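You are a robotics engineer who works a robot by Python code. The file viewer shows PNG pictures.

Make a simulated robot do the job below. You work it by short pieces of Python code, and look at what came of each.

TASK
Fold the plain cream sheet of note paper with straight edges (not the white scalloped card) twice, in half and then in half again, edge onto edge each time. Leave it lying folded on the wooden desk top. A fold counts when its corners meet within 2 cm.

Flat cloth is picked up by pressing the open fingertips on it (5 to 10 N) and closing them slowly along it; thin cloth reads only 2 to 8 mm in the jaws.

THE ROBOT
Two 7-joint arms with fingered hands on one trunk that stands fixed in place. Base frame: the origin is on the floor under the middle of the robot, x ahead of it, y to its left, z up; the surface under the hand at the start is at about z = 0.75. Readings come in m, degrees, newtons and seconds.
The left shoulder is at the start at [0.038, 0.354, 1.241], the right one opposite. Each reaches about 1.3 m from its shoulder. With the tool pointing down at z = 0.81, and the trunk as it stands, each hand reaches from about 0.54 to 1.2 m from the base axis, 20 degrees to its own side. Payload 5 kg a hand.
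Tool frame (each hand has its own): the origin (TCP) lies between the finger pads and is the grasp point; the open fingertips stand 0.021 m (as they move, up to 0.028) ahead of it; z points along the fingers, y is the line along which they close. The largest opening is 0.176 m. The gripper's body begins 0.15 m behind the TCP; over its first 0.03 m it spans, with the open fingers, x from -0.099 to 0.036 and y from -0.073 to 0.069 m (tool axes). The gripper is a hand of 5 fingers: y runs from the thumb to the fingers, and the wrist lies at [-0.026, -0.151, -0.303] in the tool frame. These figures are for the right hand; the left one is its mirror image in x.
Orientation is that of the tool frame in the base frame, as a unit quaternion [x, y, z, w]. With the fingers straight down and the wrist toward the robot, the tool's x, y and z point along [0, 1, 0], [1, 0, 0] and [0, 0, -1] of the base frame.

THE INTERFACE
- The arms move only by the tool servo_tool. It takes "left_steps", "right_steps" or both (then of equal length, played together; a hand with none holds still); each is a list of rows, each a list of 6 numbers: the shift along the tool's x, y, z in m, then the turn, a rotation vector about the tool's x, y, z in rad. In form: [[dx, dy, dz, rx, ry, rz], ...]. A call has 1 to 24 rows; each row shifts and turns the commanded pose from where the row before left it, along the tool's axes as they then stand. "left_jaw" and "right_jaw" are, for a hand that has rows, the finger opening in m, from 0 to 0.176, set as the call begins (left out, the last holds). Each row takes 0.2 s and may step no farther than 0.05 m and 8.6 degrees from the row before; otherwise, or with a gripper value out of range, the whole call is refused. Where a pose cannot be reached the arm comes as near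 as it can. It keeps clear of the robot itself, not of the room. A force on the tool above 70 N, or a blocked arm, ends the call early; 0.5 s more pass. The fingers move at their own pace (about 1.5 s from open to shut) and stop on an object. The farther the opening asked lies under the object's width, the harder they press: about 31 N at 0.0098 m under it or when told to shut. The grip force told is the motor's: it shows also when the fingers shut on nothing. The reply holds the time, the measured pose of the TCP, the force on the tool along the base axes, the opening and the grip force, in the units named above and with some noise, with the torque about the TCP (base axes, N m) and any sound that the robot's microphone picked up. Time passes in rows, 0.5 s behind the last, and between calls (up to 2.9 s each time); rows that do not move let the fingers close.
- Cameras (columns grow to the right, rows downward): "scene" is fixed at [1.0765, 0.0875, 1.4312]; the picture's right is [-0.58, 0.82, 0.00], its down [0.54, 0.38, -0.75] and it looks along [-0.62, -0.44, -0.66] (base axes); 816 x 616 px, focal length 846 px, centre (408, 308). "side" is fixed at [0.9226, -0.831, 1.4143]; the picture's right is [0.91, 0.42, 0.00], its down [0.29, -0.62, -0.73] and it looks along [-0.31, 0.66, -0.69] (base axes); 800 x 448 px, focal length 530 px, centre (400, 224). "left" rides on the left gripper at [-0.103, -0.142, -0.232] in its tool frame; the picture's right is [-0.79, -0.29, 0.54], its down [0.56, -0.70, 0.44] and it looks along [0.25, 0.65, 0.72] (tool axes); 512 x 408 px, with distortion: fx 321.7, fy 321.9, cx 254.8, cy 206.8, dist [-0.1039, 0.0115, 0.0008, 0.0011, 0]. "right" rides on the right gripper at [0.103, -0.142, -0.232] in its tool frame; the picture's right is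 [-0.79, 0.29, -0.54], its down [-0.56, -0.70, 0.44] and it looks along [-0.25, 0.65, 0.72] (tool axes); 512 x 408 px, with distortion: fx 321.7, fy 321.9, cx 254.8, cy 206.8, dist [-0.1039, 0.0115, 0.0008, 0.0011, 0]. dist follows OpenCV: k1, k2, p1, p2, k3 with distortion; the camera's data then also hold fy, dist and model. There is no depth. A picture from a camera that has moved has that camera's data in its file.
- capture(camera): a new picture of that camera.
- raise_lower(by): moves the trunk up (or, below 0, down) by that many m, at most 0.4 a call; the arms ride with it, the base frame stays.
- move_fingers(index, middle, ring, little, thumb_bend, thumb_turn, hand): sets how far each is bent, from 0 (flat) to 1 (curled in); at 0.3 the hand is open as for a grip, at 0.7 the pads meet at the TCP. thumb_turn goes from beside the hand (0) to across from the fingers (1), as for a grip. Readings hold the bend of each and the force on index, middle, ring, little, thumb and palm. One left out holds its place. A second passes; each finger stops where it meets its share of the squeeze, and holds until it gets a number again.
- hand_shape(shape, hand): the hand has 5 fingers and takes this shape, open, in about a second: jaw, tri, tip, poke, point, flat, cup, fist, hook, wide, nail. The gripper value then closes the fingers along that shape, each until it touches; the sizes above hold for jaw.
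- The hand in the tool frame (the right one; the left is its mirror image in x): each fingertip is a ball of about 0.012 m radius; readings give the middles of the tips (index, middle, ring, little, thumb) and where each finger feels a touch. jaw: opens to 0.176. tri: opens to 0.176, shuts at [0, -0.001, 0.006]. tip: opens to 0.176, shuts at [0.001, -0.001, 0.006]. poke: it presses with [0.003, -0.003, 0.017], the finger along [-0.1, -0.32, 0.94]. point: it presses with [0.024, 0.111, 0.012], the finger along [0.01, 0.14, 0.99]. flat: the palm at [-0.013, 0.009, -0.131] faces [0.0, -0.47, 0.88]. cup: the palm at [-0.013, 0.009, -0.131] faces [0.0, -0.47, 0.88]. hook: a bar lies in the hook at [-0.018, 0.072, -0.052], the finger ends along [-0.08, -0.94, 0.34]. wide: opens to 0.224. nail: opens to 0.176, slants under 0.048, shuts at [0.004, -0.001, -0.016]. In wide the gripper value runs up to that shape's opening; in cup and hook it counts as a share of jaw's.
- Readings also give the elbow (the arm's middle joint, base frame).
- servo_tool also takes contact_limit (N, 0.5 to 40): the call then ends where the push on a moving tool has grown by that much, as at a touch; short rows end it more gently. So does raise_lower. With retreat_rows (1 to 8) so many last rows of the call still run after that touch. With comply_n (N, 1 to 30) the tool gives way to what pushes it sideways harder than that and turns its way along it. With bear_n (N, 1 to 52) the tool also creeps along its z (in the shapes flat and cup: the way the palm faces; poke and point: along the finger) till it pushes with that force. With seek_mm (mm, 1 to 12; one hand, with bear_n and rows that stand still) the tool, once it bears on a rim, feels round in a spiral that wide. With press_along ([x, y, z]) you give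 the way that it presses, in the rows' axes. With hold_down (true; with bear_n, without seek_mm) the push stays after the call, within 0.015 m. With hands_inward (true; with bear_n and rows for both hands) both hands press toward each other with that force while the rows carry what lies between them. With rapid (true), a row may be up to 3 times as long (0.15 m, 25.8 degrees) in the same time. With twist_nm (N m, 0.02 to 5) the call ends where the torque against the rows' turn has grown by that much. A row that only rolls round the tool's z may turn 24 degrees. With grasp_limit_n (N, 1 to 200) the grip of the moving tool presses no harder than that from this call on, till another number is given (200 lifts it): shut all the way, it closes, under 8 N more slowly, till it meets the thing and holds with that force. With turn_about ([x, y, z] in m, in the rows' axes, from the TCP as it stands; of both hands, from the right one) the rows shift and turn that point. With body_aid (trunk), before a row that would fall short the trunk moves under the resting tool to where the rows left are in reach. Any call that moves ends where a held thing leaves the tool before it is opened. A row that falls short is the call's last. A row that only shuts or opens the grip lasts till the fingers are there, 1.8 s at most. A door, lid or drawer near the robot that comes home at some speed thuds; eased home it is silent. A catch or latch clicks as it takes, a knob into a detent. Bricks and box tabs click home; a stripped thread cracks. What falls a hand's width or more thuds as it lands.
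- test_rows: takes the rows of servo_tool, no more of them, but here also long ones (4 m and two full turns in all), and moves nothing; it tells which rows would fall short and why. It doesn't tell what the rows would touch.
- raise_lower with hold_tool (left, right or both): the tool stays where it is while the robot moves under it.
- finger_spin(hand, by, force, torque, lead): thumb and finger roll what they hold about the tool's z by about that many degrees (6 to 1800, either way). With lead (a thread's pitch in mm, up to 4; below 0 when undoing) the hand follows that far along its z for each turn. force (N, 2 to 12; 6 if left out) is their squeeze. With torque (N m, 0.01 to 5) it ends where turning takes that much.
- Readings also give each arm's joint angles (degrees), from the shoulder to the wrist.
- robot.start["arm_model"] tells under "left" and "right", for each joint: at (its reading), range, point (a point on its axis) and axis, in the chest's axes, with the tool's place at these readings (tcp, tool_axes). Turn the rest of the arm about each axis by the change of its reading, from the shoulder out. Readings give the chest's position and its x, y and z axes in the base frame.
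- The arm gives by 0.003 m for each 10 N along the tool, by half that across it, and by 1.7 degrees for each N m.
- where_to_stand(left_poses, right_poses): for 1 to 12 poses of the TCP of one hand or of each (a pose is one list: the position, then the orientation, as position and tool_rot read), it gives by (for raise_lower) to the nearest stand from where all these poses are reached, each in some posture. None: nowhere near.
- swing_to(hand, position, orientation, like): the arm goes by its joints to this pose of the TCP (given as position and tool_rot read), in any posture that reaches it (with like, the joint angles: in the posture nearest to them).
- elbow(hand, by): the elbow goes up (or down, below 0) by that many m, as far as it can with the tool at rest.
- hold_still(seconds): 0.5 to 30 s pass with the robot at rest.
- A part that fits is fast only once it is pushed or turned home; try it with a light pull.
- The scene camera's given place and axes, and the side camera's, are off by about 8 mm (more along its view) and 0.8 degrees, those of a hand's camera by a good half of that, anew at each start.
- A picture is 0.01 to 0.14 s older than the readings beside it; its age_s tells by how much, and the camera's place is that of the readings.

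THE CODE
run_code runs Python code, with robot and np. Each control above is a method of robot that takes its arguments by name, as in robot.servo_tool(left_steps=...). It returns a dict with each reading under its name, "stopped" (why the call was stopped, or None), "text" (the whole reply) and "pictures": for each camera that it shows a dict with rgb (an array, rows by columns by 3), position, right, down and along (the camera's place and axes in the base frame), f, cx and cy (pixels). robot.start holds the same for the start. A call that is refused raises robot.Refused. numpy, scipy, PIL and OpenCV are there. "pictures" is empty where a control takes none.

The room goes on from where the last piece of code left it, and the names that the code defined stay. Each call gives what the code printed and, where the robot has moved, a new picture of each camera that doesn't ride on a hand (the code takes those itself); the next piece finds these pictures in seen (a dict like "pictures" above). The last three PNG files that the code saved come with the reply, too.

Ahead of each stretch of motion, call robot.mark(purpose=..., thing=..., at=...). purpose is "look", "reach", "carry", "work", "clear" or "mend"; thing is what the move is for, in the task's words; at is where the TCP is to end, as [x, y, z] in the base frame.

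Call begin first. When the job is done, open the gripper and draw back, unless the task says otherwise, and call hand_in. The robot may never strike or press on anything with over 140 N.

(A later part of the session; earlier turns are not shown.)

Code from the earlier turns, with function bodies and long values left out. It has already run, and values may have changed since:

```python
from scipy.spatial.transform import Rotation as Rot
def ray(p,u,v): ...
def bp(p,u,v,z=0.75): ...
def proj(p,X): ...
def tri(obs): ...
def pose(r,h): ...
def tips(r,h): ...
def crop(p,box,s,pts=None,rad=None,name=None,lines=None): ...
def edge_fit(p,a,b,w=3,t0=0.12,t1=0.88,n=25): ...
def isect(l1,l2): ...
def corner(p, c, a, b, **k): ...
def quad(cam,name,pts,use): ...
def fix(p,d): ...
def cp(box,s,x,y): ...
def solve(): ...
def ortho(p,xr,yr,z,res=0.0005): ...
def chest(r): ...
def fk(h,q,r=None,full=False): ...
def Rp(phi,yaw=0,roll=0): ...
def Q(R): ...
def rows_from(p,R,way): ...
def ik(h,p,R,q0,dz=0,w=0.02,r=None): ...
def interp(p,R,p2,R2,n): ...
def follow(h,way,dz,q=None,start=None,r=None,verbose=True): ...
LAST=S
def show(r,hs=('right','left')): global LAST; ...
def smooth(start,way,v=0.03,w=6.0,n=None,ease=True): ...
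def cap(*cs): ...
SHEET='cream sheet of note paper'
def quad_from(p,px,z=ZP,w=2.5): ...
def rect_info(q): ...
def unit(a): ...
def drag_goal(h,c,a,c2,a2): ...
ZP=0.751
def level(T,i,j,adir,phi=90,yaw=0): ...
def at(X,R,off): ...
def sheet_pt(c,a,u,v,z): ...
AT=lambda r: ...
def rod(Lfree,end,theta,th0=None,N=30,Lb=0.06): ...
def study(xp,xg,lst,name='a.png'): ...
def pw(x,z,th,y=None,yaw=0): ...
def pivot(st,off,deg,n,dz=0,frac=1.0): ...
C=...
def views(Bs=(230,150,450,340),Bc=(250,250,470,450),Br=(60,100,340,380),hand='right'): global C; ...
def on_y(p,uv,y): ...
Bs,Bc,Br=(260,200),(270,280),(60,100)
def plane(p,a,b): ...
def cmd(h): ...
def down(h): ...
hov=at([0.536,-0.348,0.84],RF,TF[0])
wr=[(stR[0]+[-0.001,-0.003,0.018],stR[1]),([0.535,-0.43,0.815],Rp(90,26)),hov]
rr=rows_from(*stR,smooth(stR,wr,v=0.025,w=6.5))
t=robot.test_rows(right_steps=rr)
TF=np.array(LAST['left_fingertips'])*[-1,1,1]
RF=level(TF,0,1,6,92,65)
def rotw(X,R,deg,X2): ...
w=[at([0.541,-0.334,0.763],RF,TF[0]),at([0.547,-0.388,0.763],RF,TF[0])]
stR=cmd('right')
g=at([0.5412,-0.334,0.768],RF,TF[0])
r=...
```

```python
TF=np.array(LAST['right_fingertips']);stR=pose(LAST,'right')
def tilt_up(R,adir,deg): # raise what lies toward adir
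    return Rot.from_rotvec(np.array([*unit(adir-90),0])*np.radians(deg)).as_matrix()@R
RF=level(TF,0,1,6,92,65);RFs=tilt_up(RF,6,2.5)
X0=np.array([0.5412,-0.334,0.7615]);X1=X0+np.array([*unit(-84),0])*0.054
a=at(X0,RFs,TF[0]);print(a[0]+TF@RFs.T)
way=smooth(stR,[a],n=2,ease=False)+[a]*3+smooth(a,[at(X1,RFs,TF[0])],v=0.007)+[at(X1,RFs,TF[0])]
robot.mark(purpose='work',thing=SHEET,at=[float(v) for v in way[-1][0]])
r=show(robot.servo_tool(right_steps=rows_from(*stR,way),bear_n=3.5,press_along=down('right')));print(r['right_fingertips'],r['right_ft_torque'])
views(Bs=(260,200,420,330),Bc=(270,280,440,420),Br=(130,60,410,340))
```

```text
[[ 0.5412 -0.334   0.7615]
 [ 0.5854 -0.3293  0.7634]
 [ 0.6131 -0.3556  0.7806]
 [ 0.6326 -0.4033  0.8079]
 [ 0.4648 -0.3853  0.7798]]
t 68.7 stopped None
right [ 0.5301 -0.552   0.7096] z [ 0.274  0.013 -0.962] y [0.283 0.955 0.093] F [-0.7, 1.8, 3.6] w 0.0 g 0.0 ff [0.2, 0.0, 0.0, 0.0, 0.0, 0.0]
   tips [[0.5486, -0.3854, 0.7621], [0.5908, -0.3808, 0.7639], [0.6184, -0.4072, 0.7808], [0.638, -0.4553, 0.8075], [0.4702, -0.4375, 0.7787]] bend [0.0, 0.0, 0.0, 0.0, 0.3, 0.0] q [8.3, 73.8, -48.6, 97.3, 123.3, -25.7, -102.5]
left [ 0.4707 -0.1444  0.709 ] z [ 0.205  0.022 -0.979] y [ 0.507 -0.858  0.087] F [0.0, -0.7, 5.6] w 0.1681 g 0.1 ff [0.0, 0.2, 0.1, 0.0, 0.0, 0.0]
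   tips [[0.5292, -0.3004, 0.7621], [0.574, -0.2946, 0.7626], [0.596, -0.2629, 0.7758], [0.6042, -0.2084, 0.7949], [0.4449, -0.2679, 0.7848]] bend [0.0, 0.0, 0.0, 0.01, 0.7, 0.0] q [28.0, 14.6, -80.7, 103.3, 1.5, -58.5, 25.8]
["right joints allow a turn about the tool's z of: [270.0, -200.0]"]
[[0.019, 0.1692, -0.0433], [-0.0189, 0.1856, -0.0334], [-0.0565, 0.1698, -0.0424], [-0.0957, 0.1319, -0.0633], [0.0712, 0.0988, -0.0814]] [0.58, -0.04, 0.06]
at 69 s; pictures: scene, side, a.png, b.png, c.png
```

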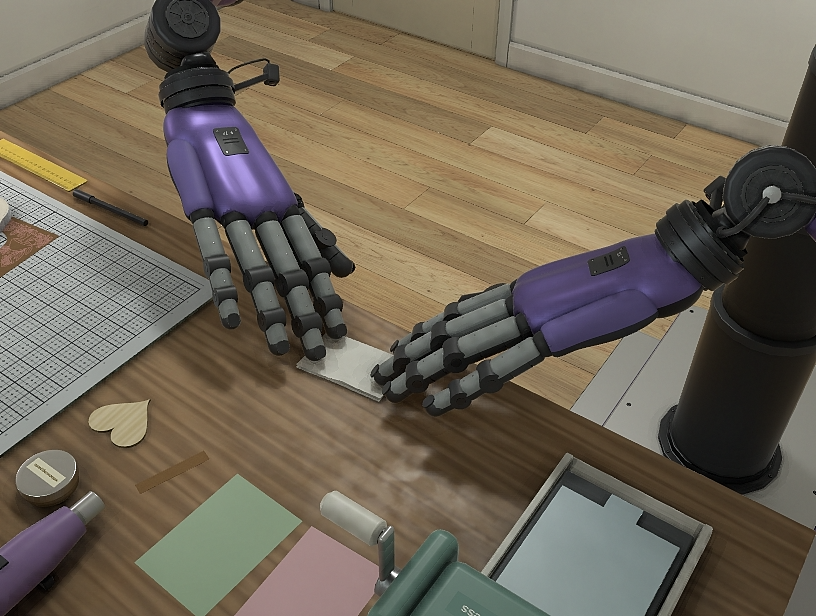

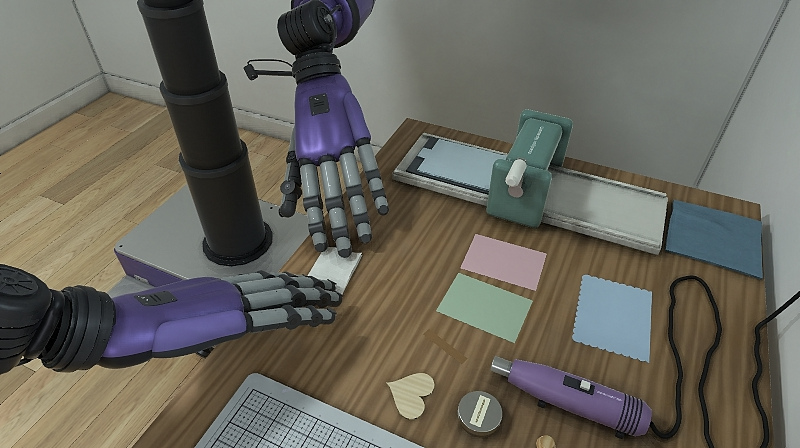

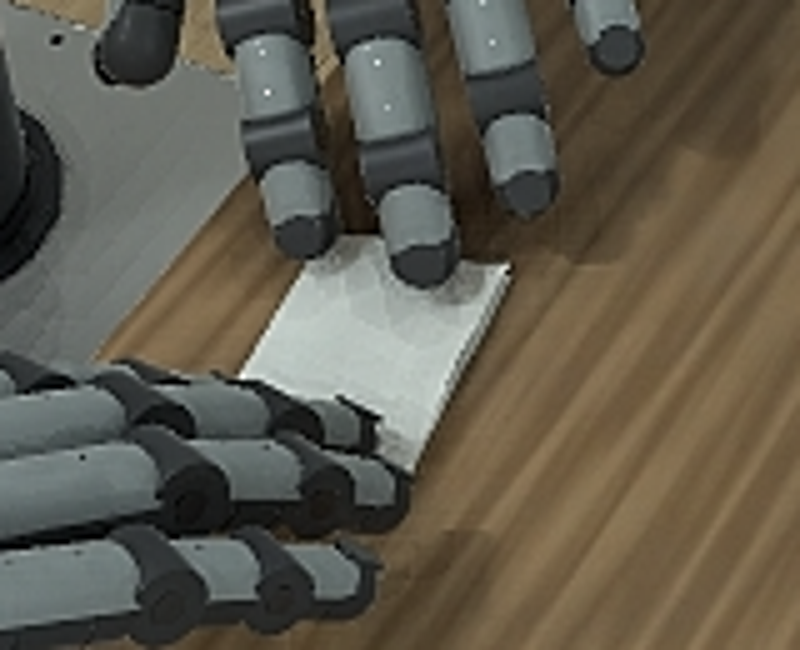

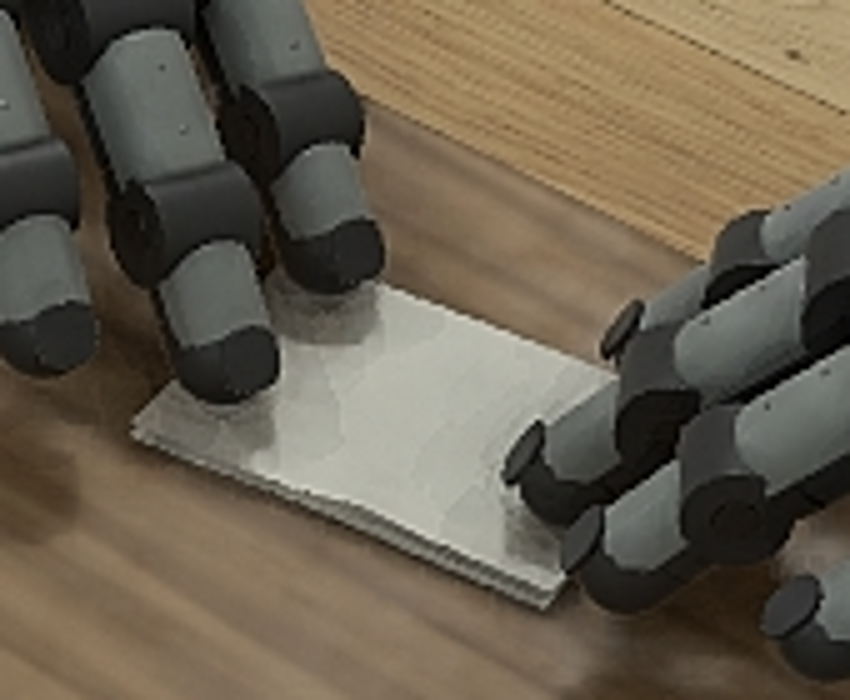

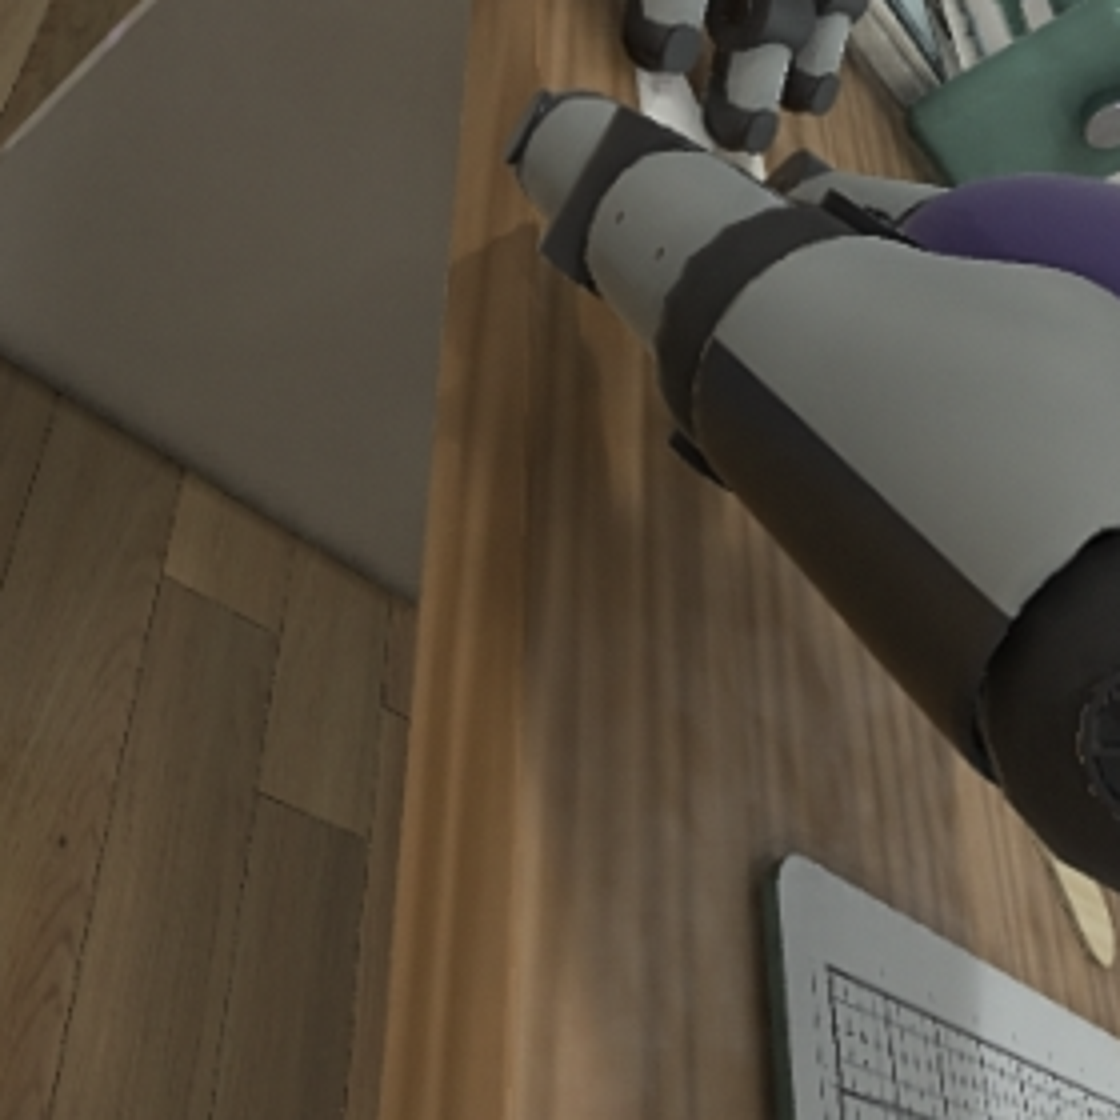

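```python
TL=np.array(LAST['left_fingertips']);TF=np.array(LAST['right_fingertips'])
cL=cmd('left');cR=cmd('right');stL=pose(LAST,'left')
mt=tips(LAST,'left')[1]
wl=[at(mt+[0,0.002,0.014],stL[1],TL[1]),at([0.615,-0.235,0.81],level(TL,0,1,-8,91,-70),TL[1])]
pl=smooth(cL,wl,n=8)
pr=smooth(cR,[at(cR[0]+cR[1]@TF[0],tilt_up(cR[1],6,-3.0),TF[0])],n=8)
rl=rows_from(*cL,pl);rr=rows_from(*cR,pr)
t=robot.test_rows(left_steps=rl,right_steps=rr);print(t['text'])
robot.mark(purpose='clear',thing=SHEET,at=[float(v) for v in pl[-1][0]])
if 'every row is in reach' in t['text']:
    r=show(robot.servo_tool(left_steps=rl,right_steps=rr));print(r['right_fingertips'],r['right_ft_torque'])
    views(Bs=(260,200,420,330),Bc=(270,280,440,420),Br=(130,60,410,340))
```

```text
left cmd-meas [ 0.0011  0.0018 -0.0026] [2.52 0.7  0.01] fit 0.0004
right cmd-meas [ 0.     -0.0018 -0.0012] [-1.03  0.38 -0.23] fit 0.0008
every row is in reach
left fingertips at the last pose, as now bent (base frame): [[0.571, -0.228, 0.81], [0.615, -0.235, 0.809], [0.645, -0.21, 0.823], [0.667, -0.16, 0.843], [0.498, -0.175, 0.834]]
right fingertips at the last pose, as now bent (base frame): [[0.549, -0.386, 0.757], [0.592, -0.382, 0.758], [0.621, -0.408, 0.773], [0.641, -0.456, 0.8], [0.472, -0.438, 0.78]]
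t 71.5 stopped None
right [ 0.5299 -0.5533  0.7115] z [ 0.224  0.008 -0.974] y [0.292 0.954 0.075] F [0.4, -0.5, 3.4] w 0.0 g 0.1 ff [0.2, 0.0, 0.1, 0.1, 0.1, 0.0]
   tips [[0.5496, -0.3868, 0.7617], [0.5942, -0.3823, 0.7619], [0.6225, -0.4087, 0.7775], [0.6432, -0.4569, 0.8033], [0.4743, -0.4383, 0.7831]] bend [0.0, 0.0, 0.0, 0.0, 0.3, 0.0] q [11.4, 73.8, -50.8, 97.0, 119.9, -27.8, -96.7]
left [ 0.556  -0.0622  0.7602] z [ 0.192 -0.02  -0.981] y [ 0.264 -0.962  0.071] F [0.1, 0.5, -0.4] w 0.0 g 0.1 ff [0.0, 0.0, 0.1, 0.0, 0.1, 0.0]
   tips [[0.5726, -0.2282, 0.8086], [0.6167, -0.235, 0.8108], [0.6465, -0.2103, 0.824], [0.669, -0.1602, 0.8434], [0.4995, -0.1756, 0.8351]] bend [0.0, 0.0, 0.0, 0.01, 0.7, 0.0] q [43.8, 25.9, -83.0, 105.1, 31.0, -46.5, 6.1]
["left joints allow a turn about the tool's z of: [200.0, -120.0]", "right joints allow a turn about the tool's z of: [20.0, -200.0]"]
[[0.0212, 0.1683, -0.0432], [-0.0189, 0.1856, -0.0334], [-0.0565, 0.1698, -0.0424], [-0.0957, 0.1319, -0.0633], [0.0712, 0.0988, -0.0814]] [0.61, -0.05, -0.02]
at 72 s; pictures: scene, side, a.png, b.png, c.png
```

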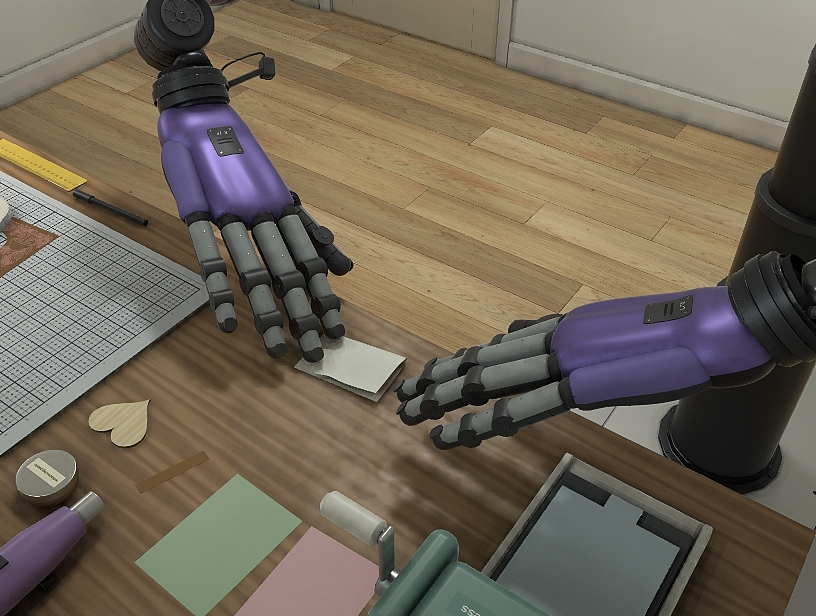

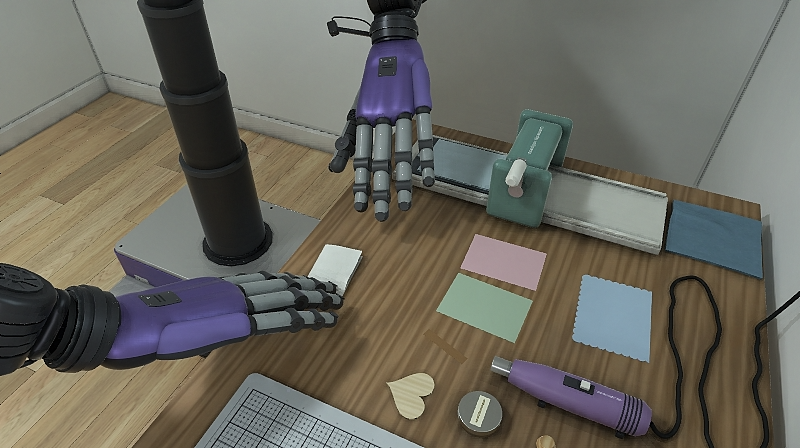

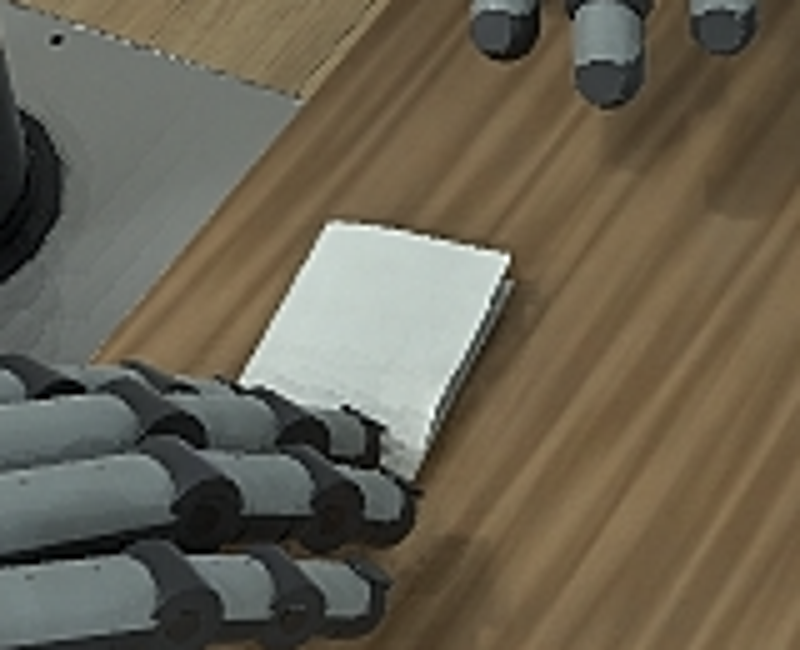

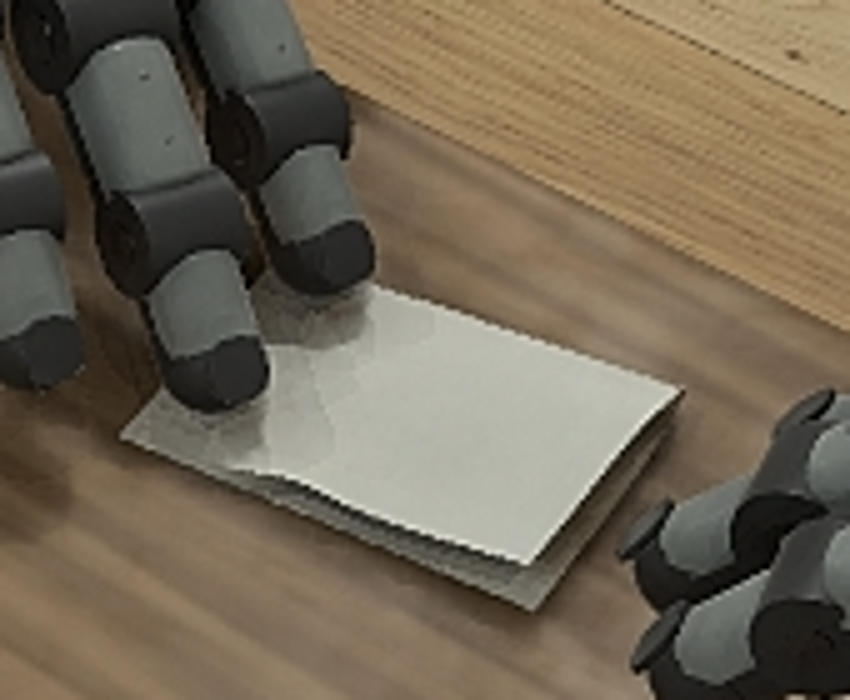

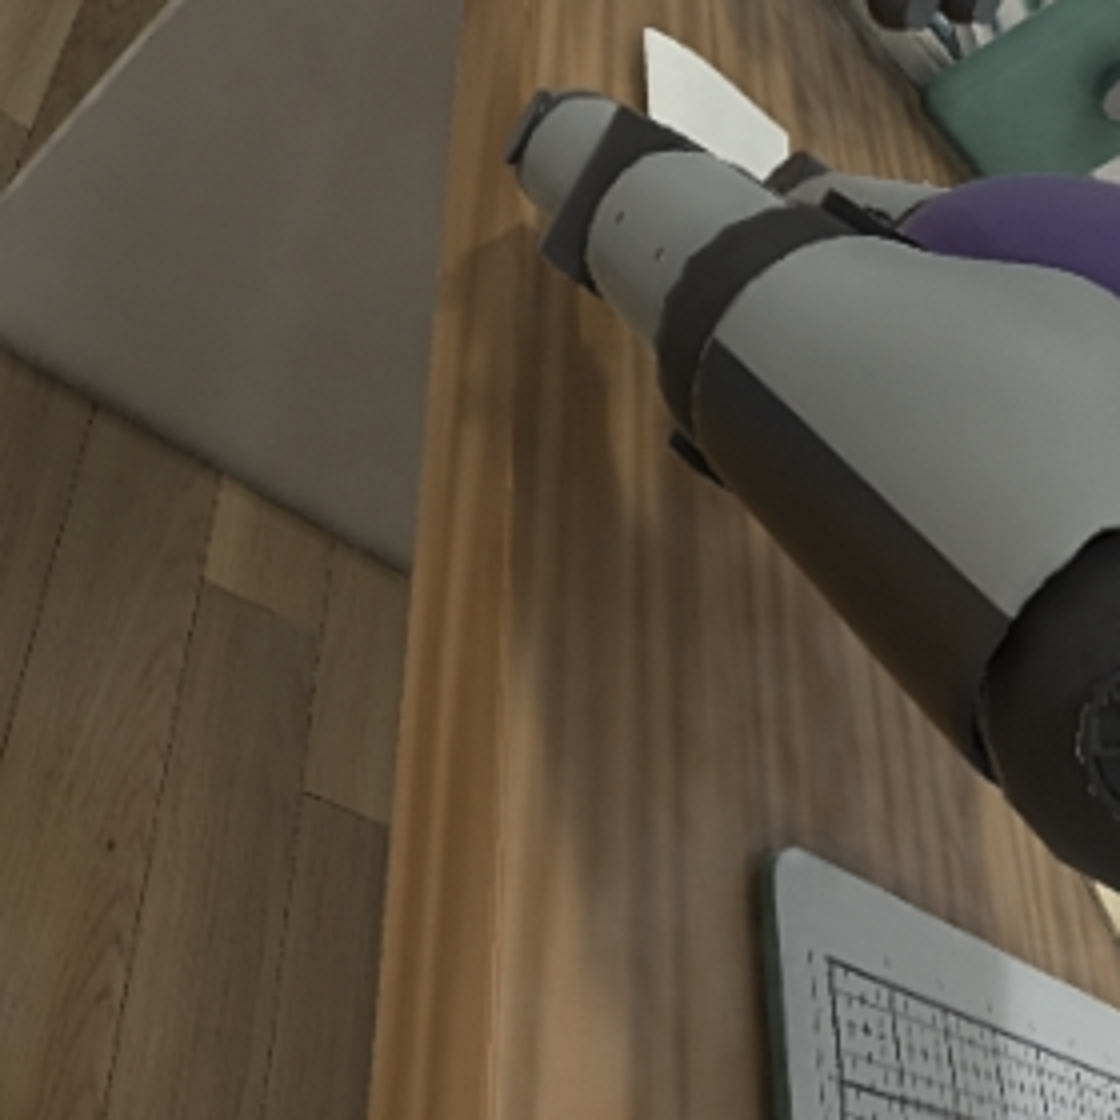

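```python
FL=bp(C['scene'],*cp(Bc,5,536,613),ZP);FR=bp(C['scene'],*cp(Bc,5,119,437),ZP);NL=bp(C['scene'],*cp(Bc,5,685,391),0.753);print(FL,FR,NL)
a5=np.degrees(np.arctan2(*(FL-FR)[1::-1]))-90;c5=(FL+FR)[:2]/2-0.035*unit(a5);print(c5,a5)
cR=cmd('right');n=23;way=[]
for t in np.arange(1,n+1)/n:
    s=0.5*t+0.5*t*t*(3-2*t)
    T=Rot.from_euler('z',(-90-a5)*s,degrees=True).as_matrix();c=c5+(np.array([0.559,-0.353])-c5)*s
    way.append((T@(cR[0]-np.array([*c5,0]))+np.array([*c,0]),T@cR[1]))
rr=rows_from(*cR,way);t=robot.test_rows(right_steps=rr);print(t['text'])
robot.mark(purpose='carry',thing=SHEET,at=[float(v) for v in way[-1][0]])
if 'every row is in reach' in t['text']:
    r=show(robot.servo_tool(right_steps=rr,bear_n=4.5,press_along=down('right')));print(r['right_fingertips'],r['right_ft_torque'])
    views(Bs=(250,200,410,330),Bc=(270,280,440,420),Br=(130,60,410,340))
```

```text
[ 0.6032 -0.2843  0.751 ] [ 0.6155 -0.3924  0.751 ] [ 0.531  -0.2961  0.753 ]
[ 0.5746 -0.3423] 6.541619284762433
right cmd-meas [-0.0019 -0.0008 -0.0015] [-0.97  0.11  0.07] fit 0.0006
every row is in reach
right fingertips at the last pose, as now bent (base frame): [[0.517, -0.321, 0.757], [0.517, -0.366, 0.758], [0.488, -0.392, 0.773], [0.438, -0.407, 0.799], [0.475, -0.241, 0.78]]
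t 76.6 stopped None
right [ 0.3562 -0.2836  0.709 ] z [ 0.002 -0.228 -0.974] y [ 0.909 -0.405  0.097] F [-1.6, -0.4, 8.0] w 0.0 g 0.0 ff [0.1, 0.0, 0.0, 0.0, 0.0, 0.0]
   tips [[0.5186, -0.3236, 0.7629], [0.5169, -0.3664, 0.764], [0.487, -0.3927, 0.7783], [0.4362, -0.4073, 0.8031], [0.4755, -0.242, 0.7831]] bend [0.0, 0.0, 0.0, 0.0, 0.3, 0.0] q [-40.2, -15.4, -14.7, 124.9, -54.9, -54.8, 35.4]
left [ 0.5552 -0.063   0.76  ] z [ 0.192 -0.02  -0.981] y [ 0.264 -0.962  0.071] F [0.6, -0.7, 0.4] w 0.0 g 0.1 ff [0.0, 0.1, 0.0, 0.0, 0.0, 0.1]
   tips [[0.5718, -0.229, 0.8084], [0.6159, -0.2358, 0.8106], [0.6457, -0.2111, 0.8238], [0.6682, -0.161, 0.8432], [0.4987, -0.1764, 0.8349]] bend [0.0, 0.0, 0.0, 0.01, 0.7, 0.0] q [43.7, 25.9, -83.0, 105.1, 31.0, -46.5, 6.1]
["right joints allow a turn about the tool's z of: [0.0, -320.0]"]
[[0.021, 0.1691, -0.043], [-0.0178, 0.185, -0.0344], [-0.0565, 0.1698, -0.0424], [-0.0957, 0.1319, -0.0633], [0.0712, 0.0988, -0.0814]] [-0.36, -1.34, -0.17]
at 77 s; pictures: scene, side, a.png, b.png, c.png
```

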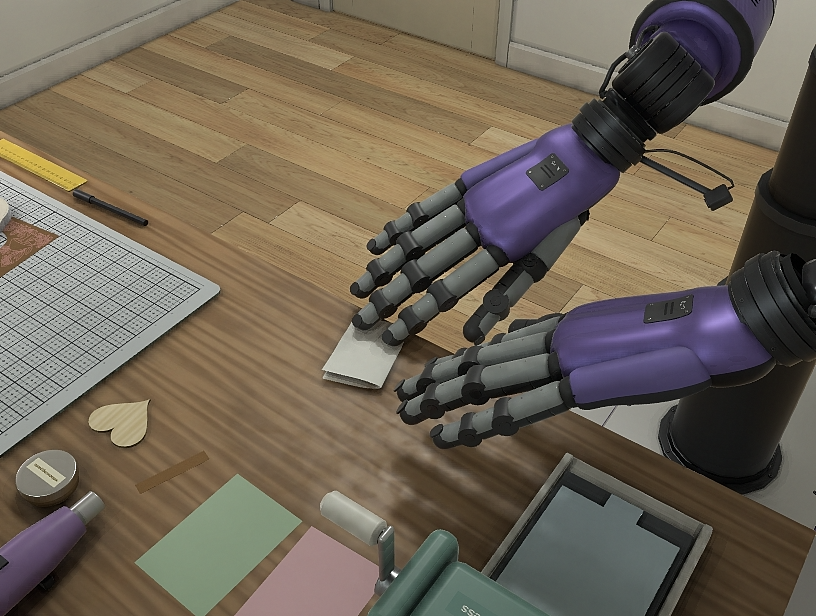

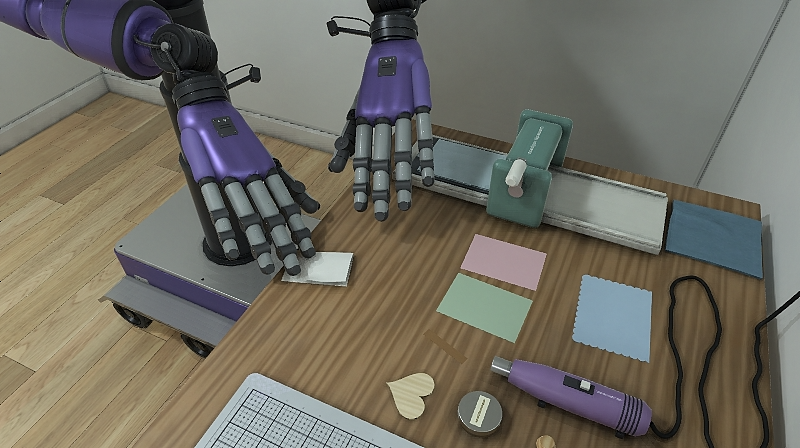

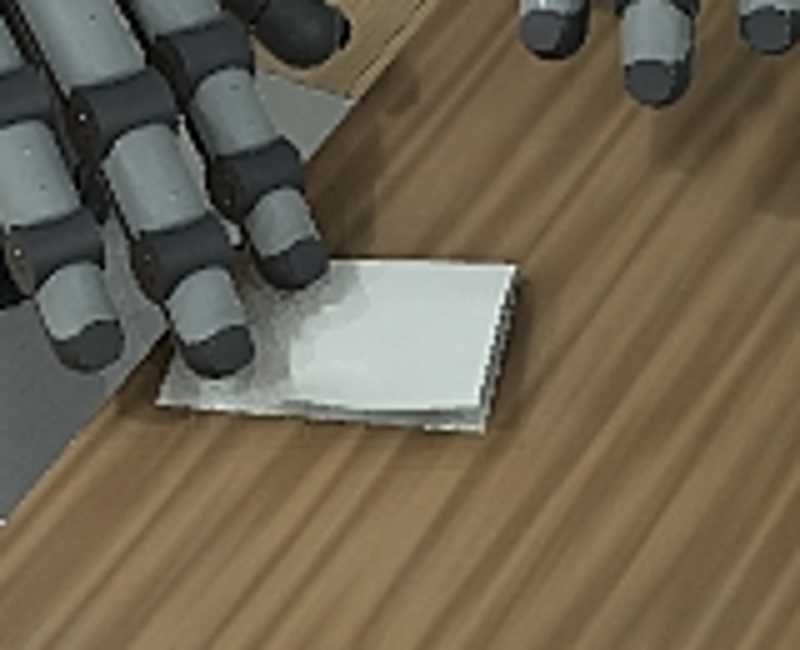

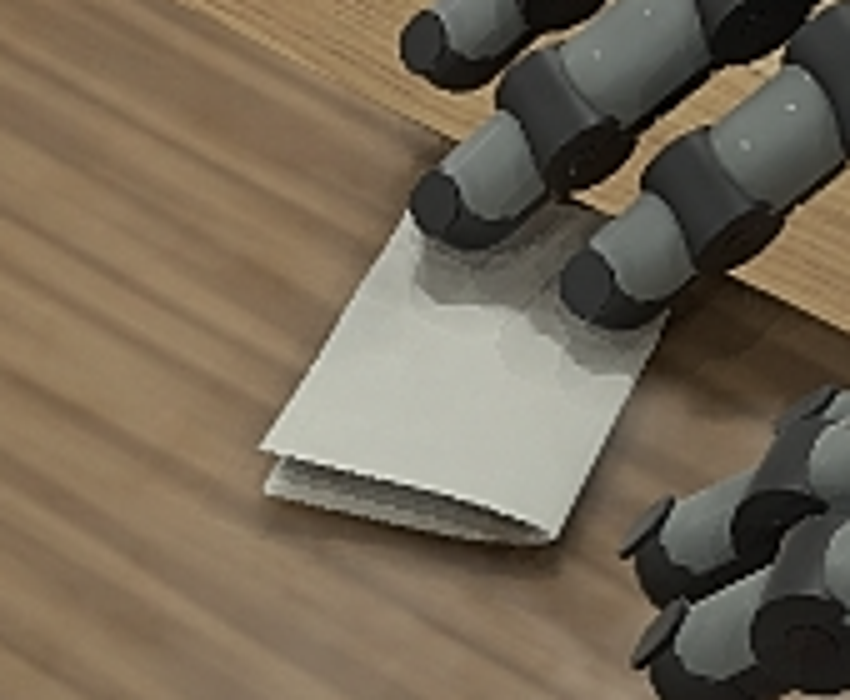

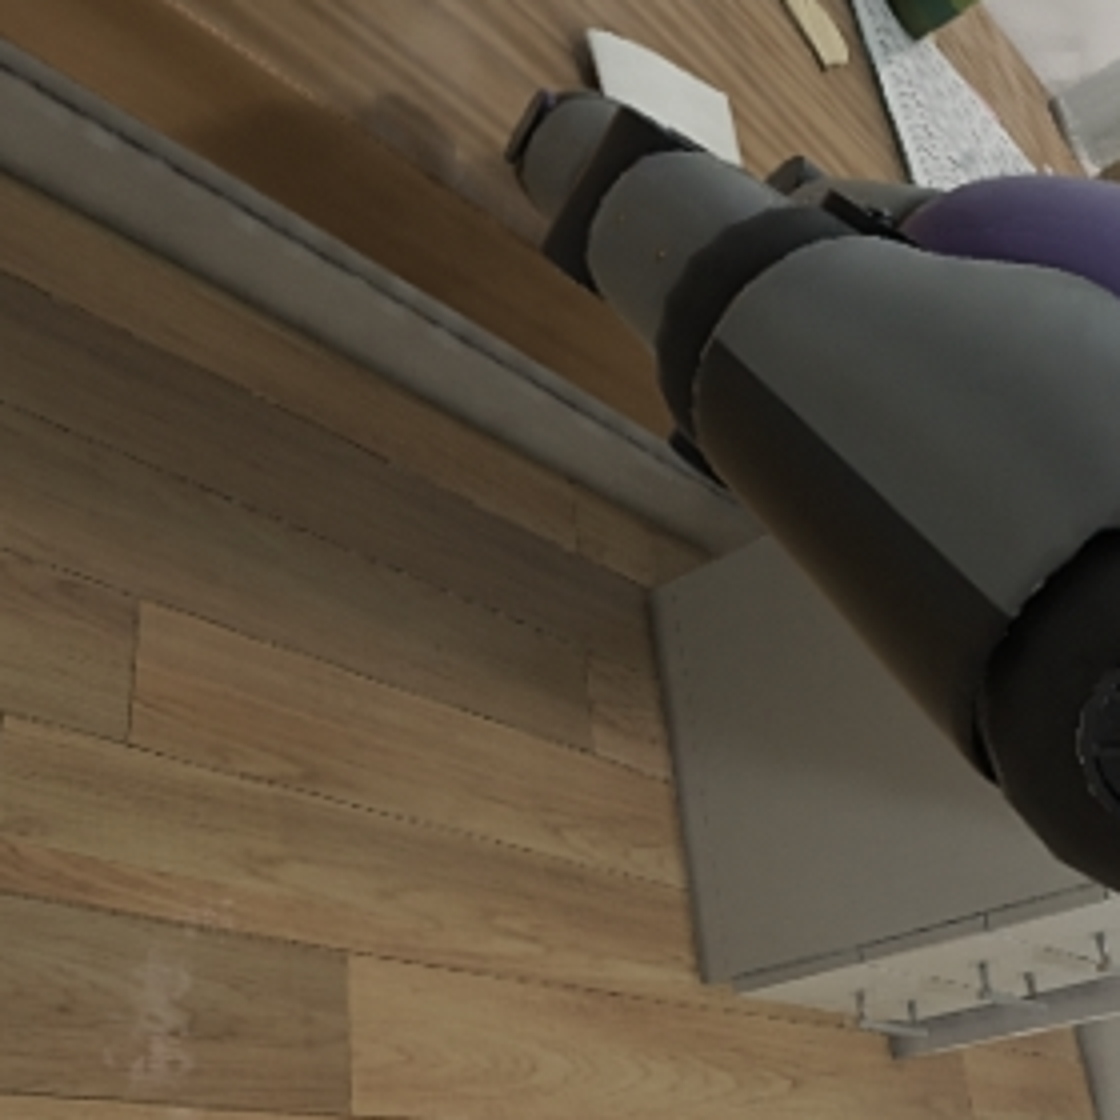

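```python
Bs,Bc=(250,200),(270,280)
NR=bp(C['side'],*cp(Bs,5,155,404),ZP);FR=bp(C['side'],*cp(Bs,5,485,434),ZP);print('NR',NR,'FR',FR,bp(C['scene'],*cp(Bc,5,265,493),ZP))
print('FR top',tri([(C['side'],*cp(Bs,5,480,407)),(C['scene'],*cp(Bc,5,258,447))]))
print('FL',tri([(C['side'],*cp(Bs,5,519,264)),(C['scene'],*cp(Bc,5,557,540))]))
print('crease',bp(C['side'],*cp(Bs,5,332,259),0.754),bp(C['scene'],*cp(Bc,5,668,318),0.754))
a6=np.degrees(np.arctan2(*(FR-NR)[1::-1]));c6=(FR+NR)[:2]/2+0.035*unit(a6+90);print(c6,a6)
cR=cmd('right')
w=[(cR[0]+[0,0,0.03],cR[1]),([0.41,-0.35,0.79],Rp(70)),([0.46,-0.35,0.751],Rp(22)),([0.485,-0.35,0.78],Rp(60)),([0.51,-0.35,0.80],Rp(92)),([0.55,-0.35,0.795],Rp(120)),([0.54,-0.35,0.775],Rp(88))]
for k in (2,3,5,7): print(robot.test_rows(right_steps=rows_from(*cR,w[:k]))['text'])
q=follow('right',w,0,q=LAST['right_joint angles'],start=cR,r=LAST)
```

```text
NR [ 0.5063 -0.3891  0.751 ] FR [ 0.6106 -0.3555  0.751 ] [ 0.6098 -0.3546  0.751 ]
FR top (array([ 0.6098, -0.3558,  0.7646]), [np.float64(0.00033042549797865584), np.float64(0.000330425497978658)])
FL (array([ 0.5882, -0.2896,  0.7578]), [np.float64(8.726188514280191e-05), np.float64(8.726188514278096e-05)])
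crease [ 0.5266 -0.311   0.754 ] [ 0.5147 -0.3124  0.754 ]
[ 0.5477 -0.339 ] 17.85564480819085
right cmd-meas [-0.0034  0.0005 -0.0039] [0.66 2.72 0.55] fit 0.0005
every row is in reach
right fingertips at the last pose, as now bent (base frame): [[0.553, -0.328, 0.889], [0.572, -0.367, 0.885], [0.554, -0.406, 0.889], [0.511, -0.445, 0.895], [0.474, -0.278, 0.901]]
every row is in reach
right fingertips at the last pose, as now bent (base frame): [[0.482, -0.328, 0.924], [0.497, -0.367, 0.935], [0.483, -0.406, 0.925], [0.45, -0.445, 0.897], [0.42, -0.278, 0.873]]
every row is in reach
right fingertips at the last pose, as now bent (base frame): [[0.68, -0.329, 0.839], [0.696, -0.368, 0.829], [0.681, -0.407, 0.838], [0.643, -0.446, 0.861], [0.611, -0.279, 0.88]]
every row is in reach
right fingertips at the last pose, as now bent (base frame): [[0.707, -0.329, 0.826], [0.723, -0.368, 0.817], [0.708, -0.407, 0.826], [0.669, -0.446, 0.845], [0.635, -0.279, 0.862]]
   [ 0.353 -0.283  0.735] [-38. -16. -15. 128. -51. -61.  28.] 0.0 elbow [-0.24 -0.21  1.05]
   [ 0.41 -0.35  0.79] [-43.  18.  -6. 134. -16. -35.  30.] 0.0 elbow [-0.28 -0.5   1.07]
   [ 0.46  -0.35   0.751] [-34.  -8.  11.  91. -17.  51.  14.] 0.0 elbow [-0.23 -0.29  1.01]
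   [ 0.485 -0.35   0.78 ] [-38.   9.  -2. 125. -14. -21.  21.] 0.0 elbow [-0.25 -0.43  1.03]
   [ 0.51 -0.35  0.8 ] [-14.  17.  -7. 129.   6. -78.  16.] 0.0 elbow [-0.06 -0.49  0.97]
   [ 0.55  -0.35   0.795] [  11.   14.   -9.  108.   15. -108.   13.] 0.0 elbow [ 0.15 -0.47  0.97]
   [ 0.54  -0.35   0.775] [-14.  16.  -7. 125.   4. -70.  15.] 0.0 elbow [-0.06 -0.48  0.97]
at 77 s; pictures: scene, side
```

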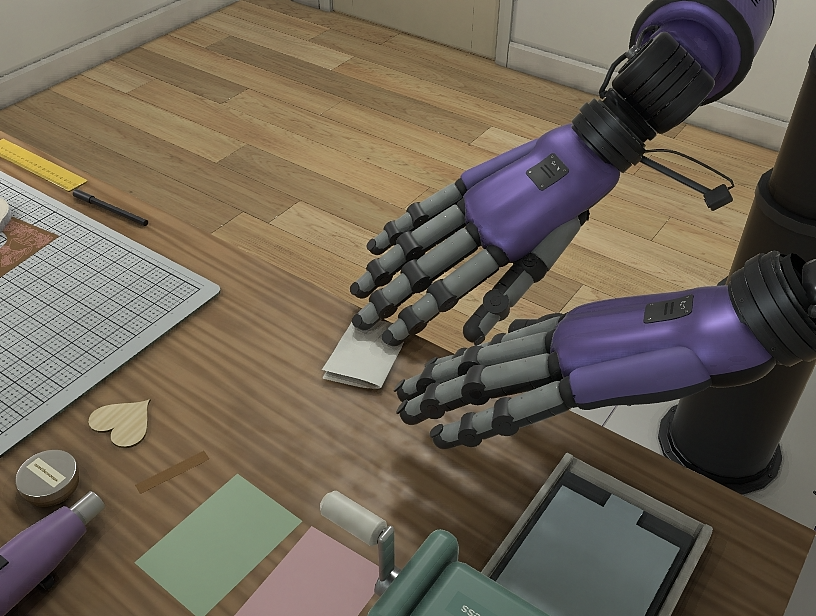

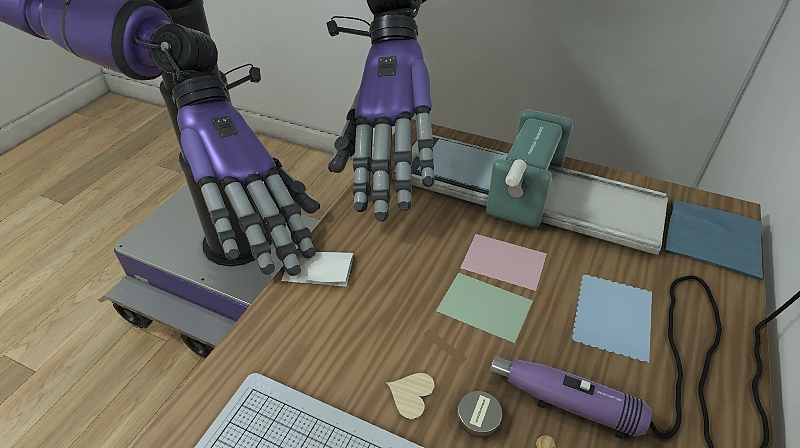

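```python
TL=np.array(LAST['left_fingertips']);TF=np.array(LAST['right_fingertips']);stR=pose(LAST,'right');stL=pose(LAST,'left')
wr=[(stR[0]+[0,0,0.016],stR[1]),([0.40,-0.335,0.76],Rp(62,-6)),([0.44,-0.352,0.754],Rp(22))]
RL2=level(TL,0,1,a6,91,-42)
pin=sheet_pt(c6,a6,0.044,0.026,0.792)
n=22
pr=smooth(cR,wr,n=n);pl=[stL]*11+smooth(stL,[at(pin,RL2,TL[1])],n=11)
rl=rows_from(*stL,pl);rr=rows_from(*cR,pr);print(np.abs(rr).max(0))
t=robot.test_rows(left_steps=rl,right_steps=rr);print(t['text'])
robot.mark(purpose='reach',thing=SHEET,at=[float(v) for v in pr[-1][0]])
if 'every row is in reach' in t['text']:
    r=show(robot.servo_tool(left_steps=rl,right_steps=rr))
    r=show(robot.hand_shape(shape='tip',hand='right'),['right'])
    views(Bs=(250,200,410,330),Bc=(270,280,440,420),Br=(200,0,420,180),hand='left')
```

```text
[0.0069 0.0086 0.012  0.0689 0.047  0.0452]
every row is in reach
left fingertips at the last pose, as now bent (base frame): [[0.538, -0.313, 0.791], [0.581, -0.3, 0.791], [0.597, -0.264, 0.803], [0.595, -0.209, 0.823], [0.45, -0.298, 0.822]]
right fingertips at the last pose, as now bent (base frame): [[0.462, -0.33, 0.927], [0.477, -0.369, 0.938], [0.463, -0.408, 0.928], [0.43, -0.447, 0.9], [0.4, -0.28, 0.876]]
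t 81.9 stopped None
right [ 0.4394 -0.3513  0.7539] z [ 0.929  0.002 -0.369] y [0.369 0.002 0.929] F [-0.3, 0.2, -0.5] w 0.1678 g 0.1 ff [0.0, 0.0, 0.0, 0.1, 0.0, 0.0]
   tips [[0.4618, -0.3303, 0.9263], [0.476, -0.3696, 0.9383], [0.4628, -0.4075, 0.9274], [0.4295, -0.4468, 0.9], [0.4001, -0.28, 0.8757]] bend [0.0, 0.0, 0.0, 0.0, 0.3, 0.0] q [-30.9, 27.9, -29.8, 92.1, -135.1, -64.0, 149.5]
left [ 0.4448 -0.1723  0.7467] z [ 0.129  0.054 -0.99 ] y [ 0.672 -0.739  0.047] F [0.0, 0.1, -0.3] w 0.0 g 0.1 ff [0.0, 0.1, 0.0, 0.0, 0.1, 0.0]
   tips [[0.5368, -0.3124, 0.7924], [0.5793, -0.2985, 0.7922], [0.5954, -0.263, 0.804], [0.5939, -0.2078, 0.8228], [0.4493, -0.2979, 0.8233]] bend [0.0, 0.0, 0.0, 0.01, 0.7, 0.0] q [25.8, 8.9, -79.3, 105.4, -2.6, -71.7, 35.1]
["left joints allow a turn about the tool's z of: [150.0, -70.0]", "right joints allow a turn about the tool's z of: [60.0, -150.0]"]
t 82.8 stopped None
right [ 0.4388 -0.3516  0.7528] z [ 0.928 -0.002 -0.372] y [0.372 0.003 0.928] F [-2.4, 0.5, 0.6] w 0.1635 g 0.1 ff [0.0, 0.0, 0.0, 0.1, 0.0, 0.1]
   tips [[0.4815, -0.3502, 0.8475], [0.3671, -0.3677, 0.7745], [0.3507, -0.3952, 0.7747], [0.3411, -0.4167, 0.777], [0.4118, -0.3358, 0.6666]] bend [0.29, 0.9, 0.93, 0.93, 0.32, 0.9] q [-31.0, 27.9, -29.8, 92.2, -135.0, -63.9, 149.3]
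at 85 s; pictures: scene, side, a.png, b.png, c.png
```

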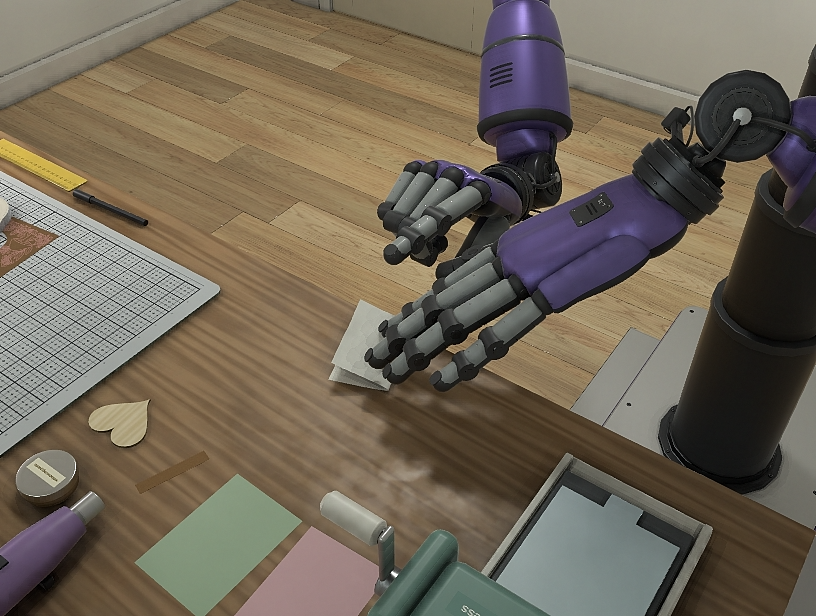

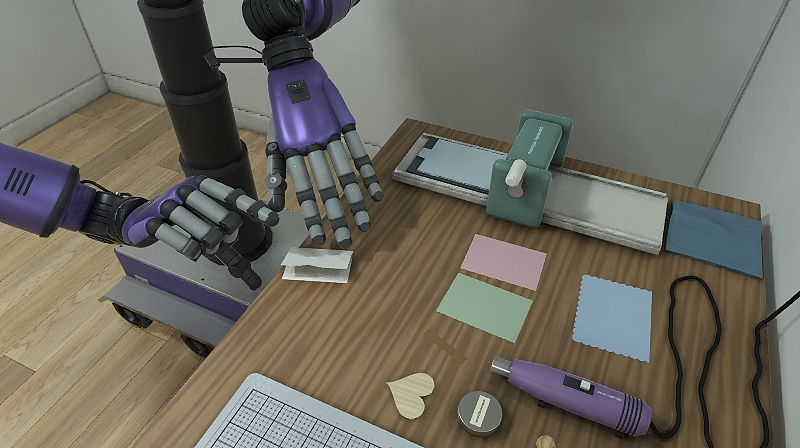

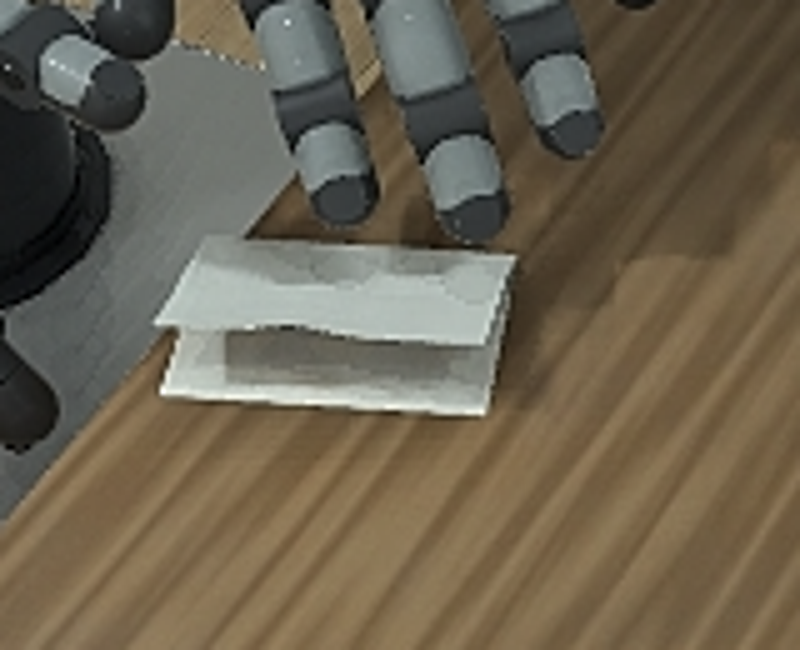

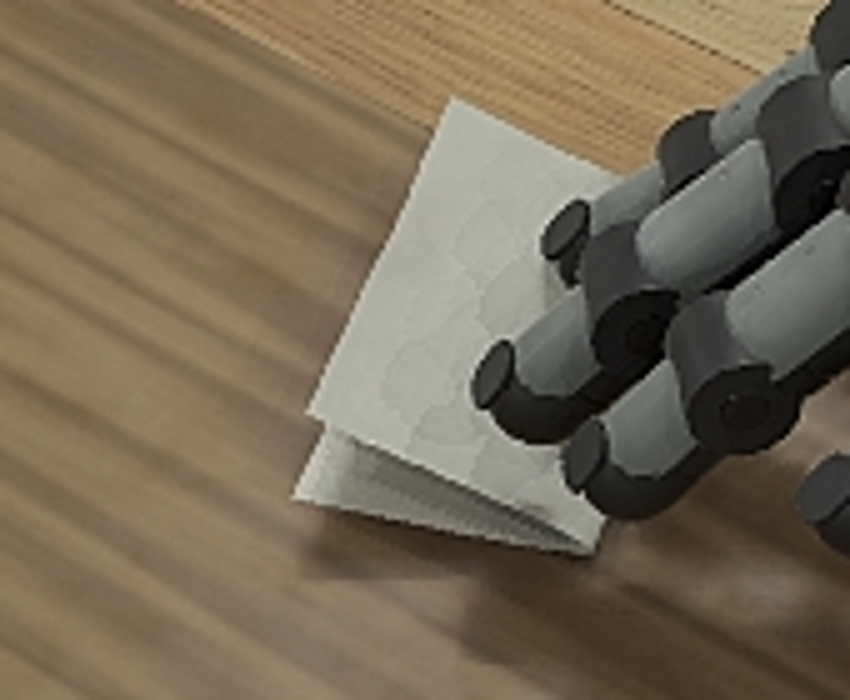

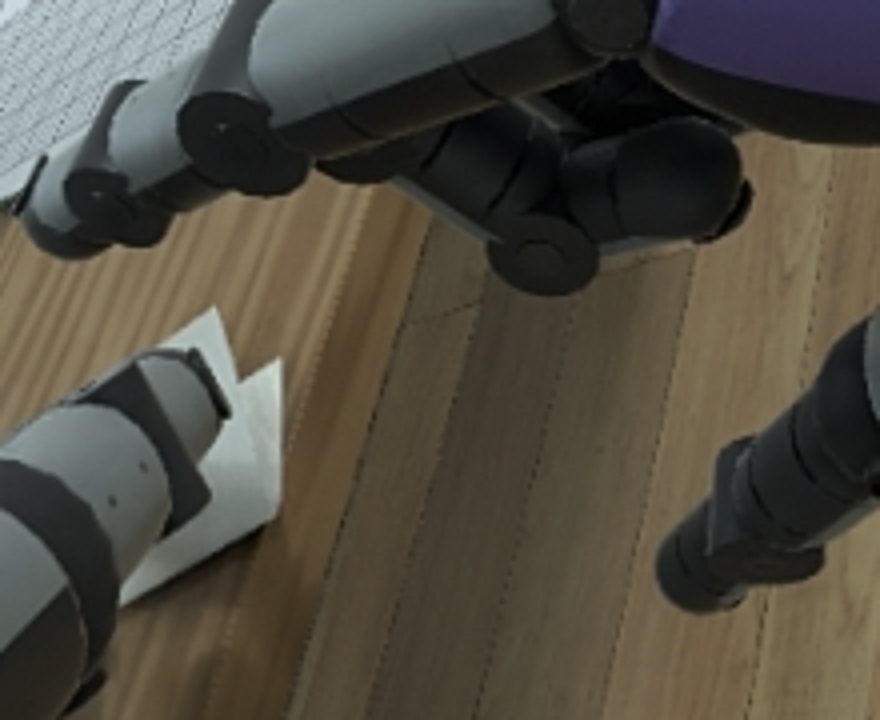

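```python
Bl=(200,0)
print('NR',tri([(C['side'],*cp(Bs,5,160,395)),(C['left'],*cp(Bl,4,281,358))]))
print('NRtop',tri([(C['side'],*cp(Bs,5,154,324)),(C['left'],*cp(Bl,4,215,305)),(C['scene'],*cp(Bc,5,453,96))]))
print('FR',tri([(C['side'],*cp(Bs,5,488,416)),(C['scene'],*cp(Bc,5,291,499))]))
print('FRtop',tri([(C['side'],*cp(Bs,5,485,346)),(C['scene'],*cp(Bc,5,306,414))]))
print('FL',tri([(C['side'],*cp(Bs,5,518,255)),(C['scene'],*cp(Bc,5,592,555))]))
print('NL',tri([(C['side'],*cp(Bs,5,205,236)),(C['left'],*cp(Bl,4,276,520))]))
C=cap('scene','right','side','left')
crop(C['scene'],(320,340,400,400),14,None,None,'a.png');crop(C['side'],(270,235,365,295),12,None,None,'b.png');crop(C['right'],(150,160,330,330),6,None,None,'c.png');
```

```text
NR (array([ 0.5046, -0.3852,  0.7502]), [np.float64(0.0007120327648167436), np.float64(0.0007120327648168585)])
NRtop (array([ 0.5046, -0.3813,  0.7799]), [np.float64(0.0014451456126087295), np.float64(0.0013496159079899276), np.float64(0.0005268749191541181)])
FR (array([ 0.608 , -0.3486,  0.7512]), [np.float64(1.1994937662131005e-05), np.float64(1.1994937662020539e-05)])
FRtop (array([ 0.6064, -0.3437,  0.7796]), [np.float64(6.896847092360005e-05), np.float64(6.896847092352586e-05)])
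FL (array([ 0.5842, -0.2829,  0.7539]), [np.float64(0.00033575939794774814), np.float64(0.0003357593979478071)])
NL (array([ 0.4802, -0.3202,  0.7537]), [np.float64(0.000772976810699487), np.float64(0.0007729768106993632)])
at 89 s; pictures: a.png, b.png, c.png
```

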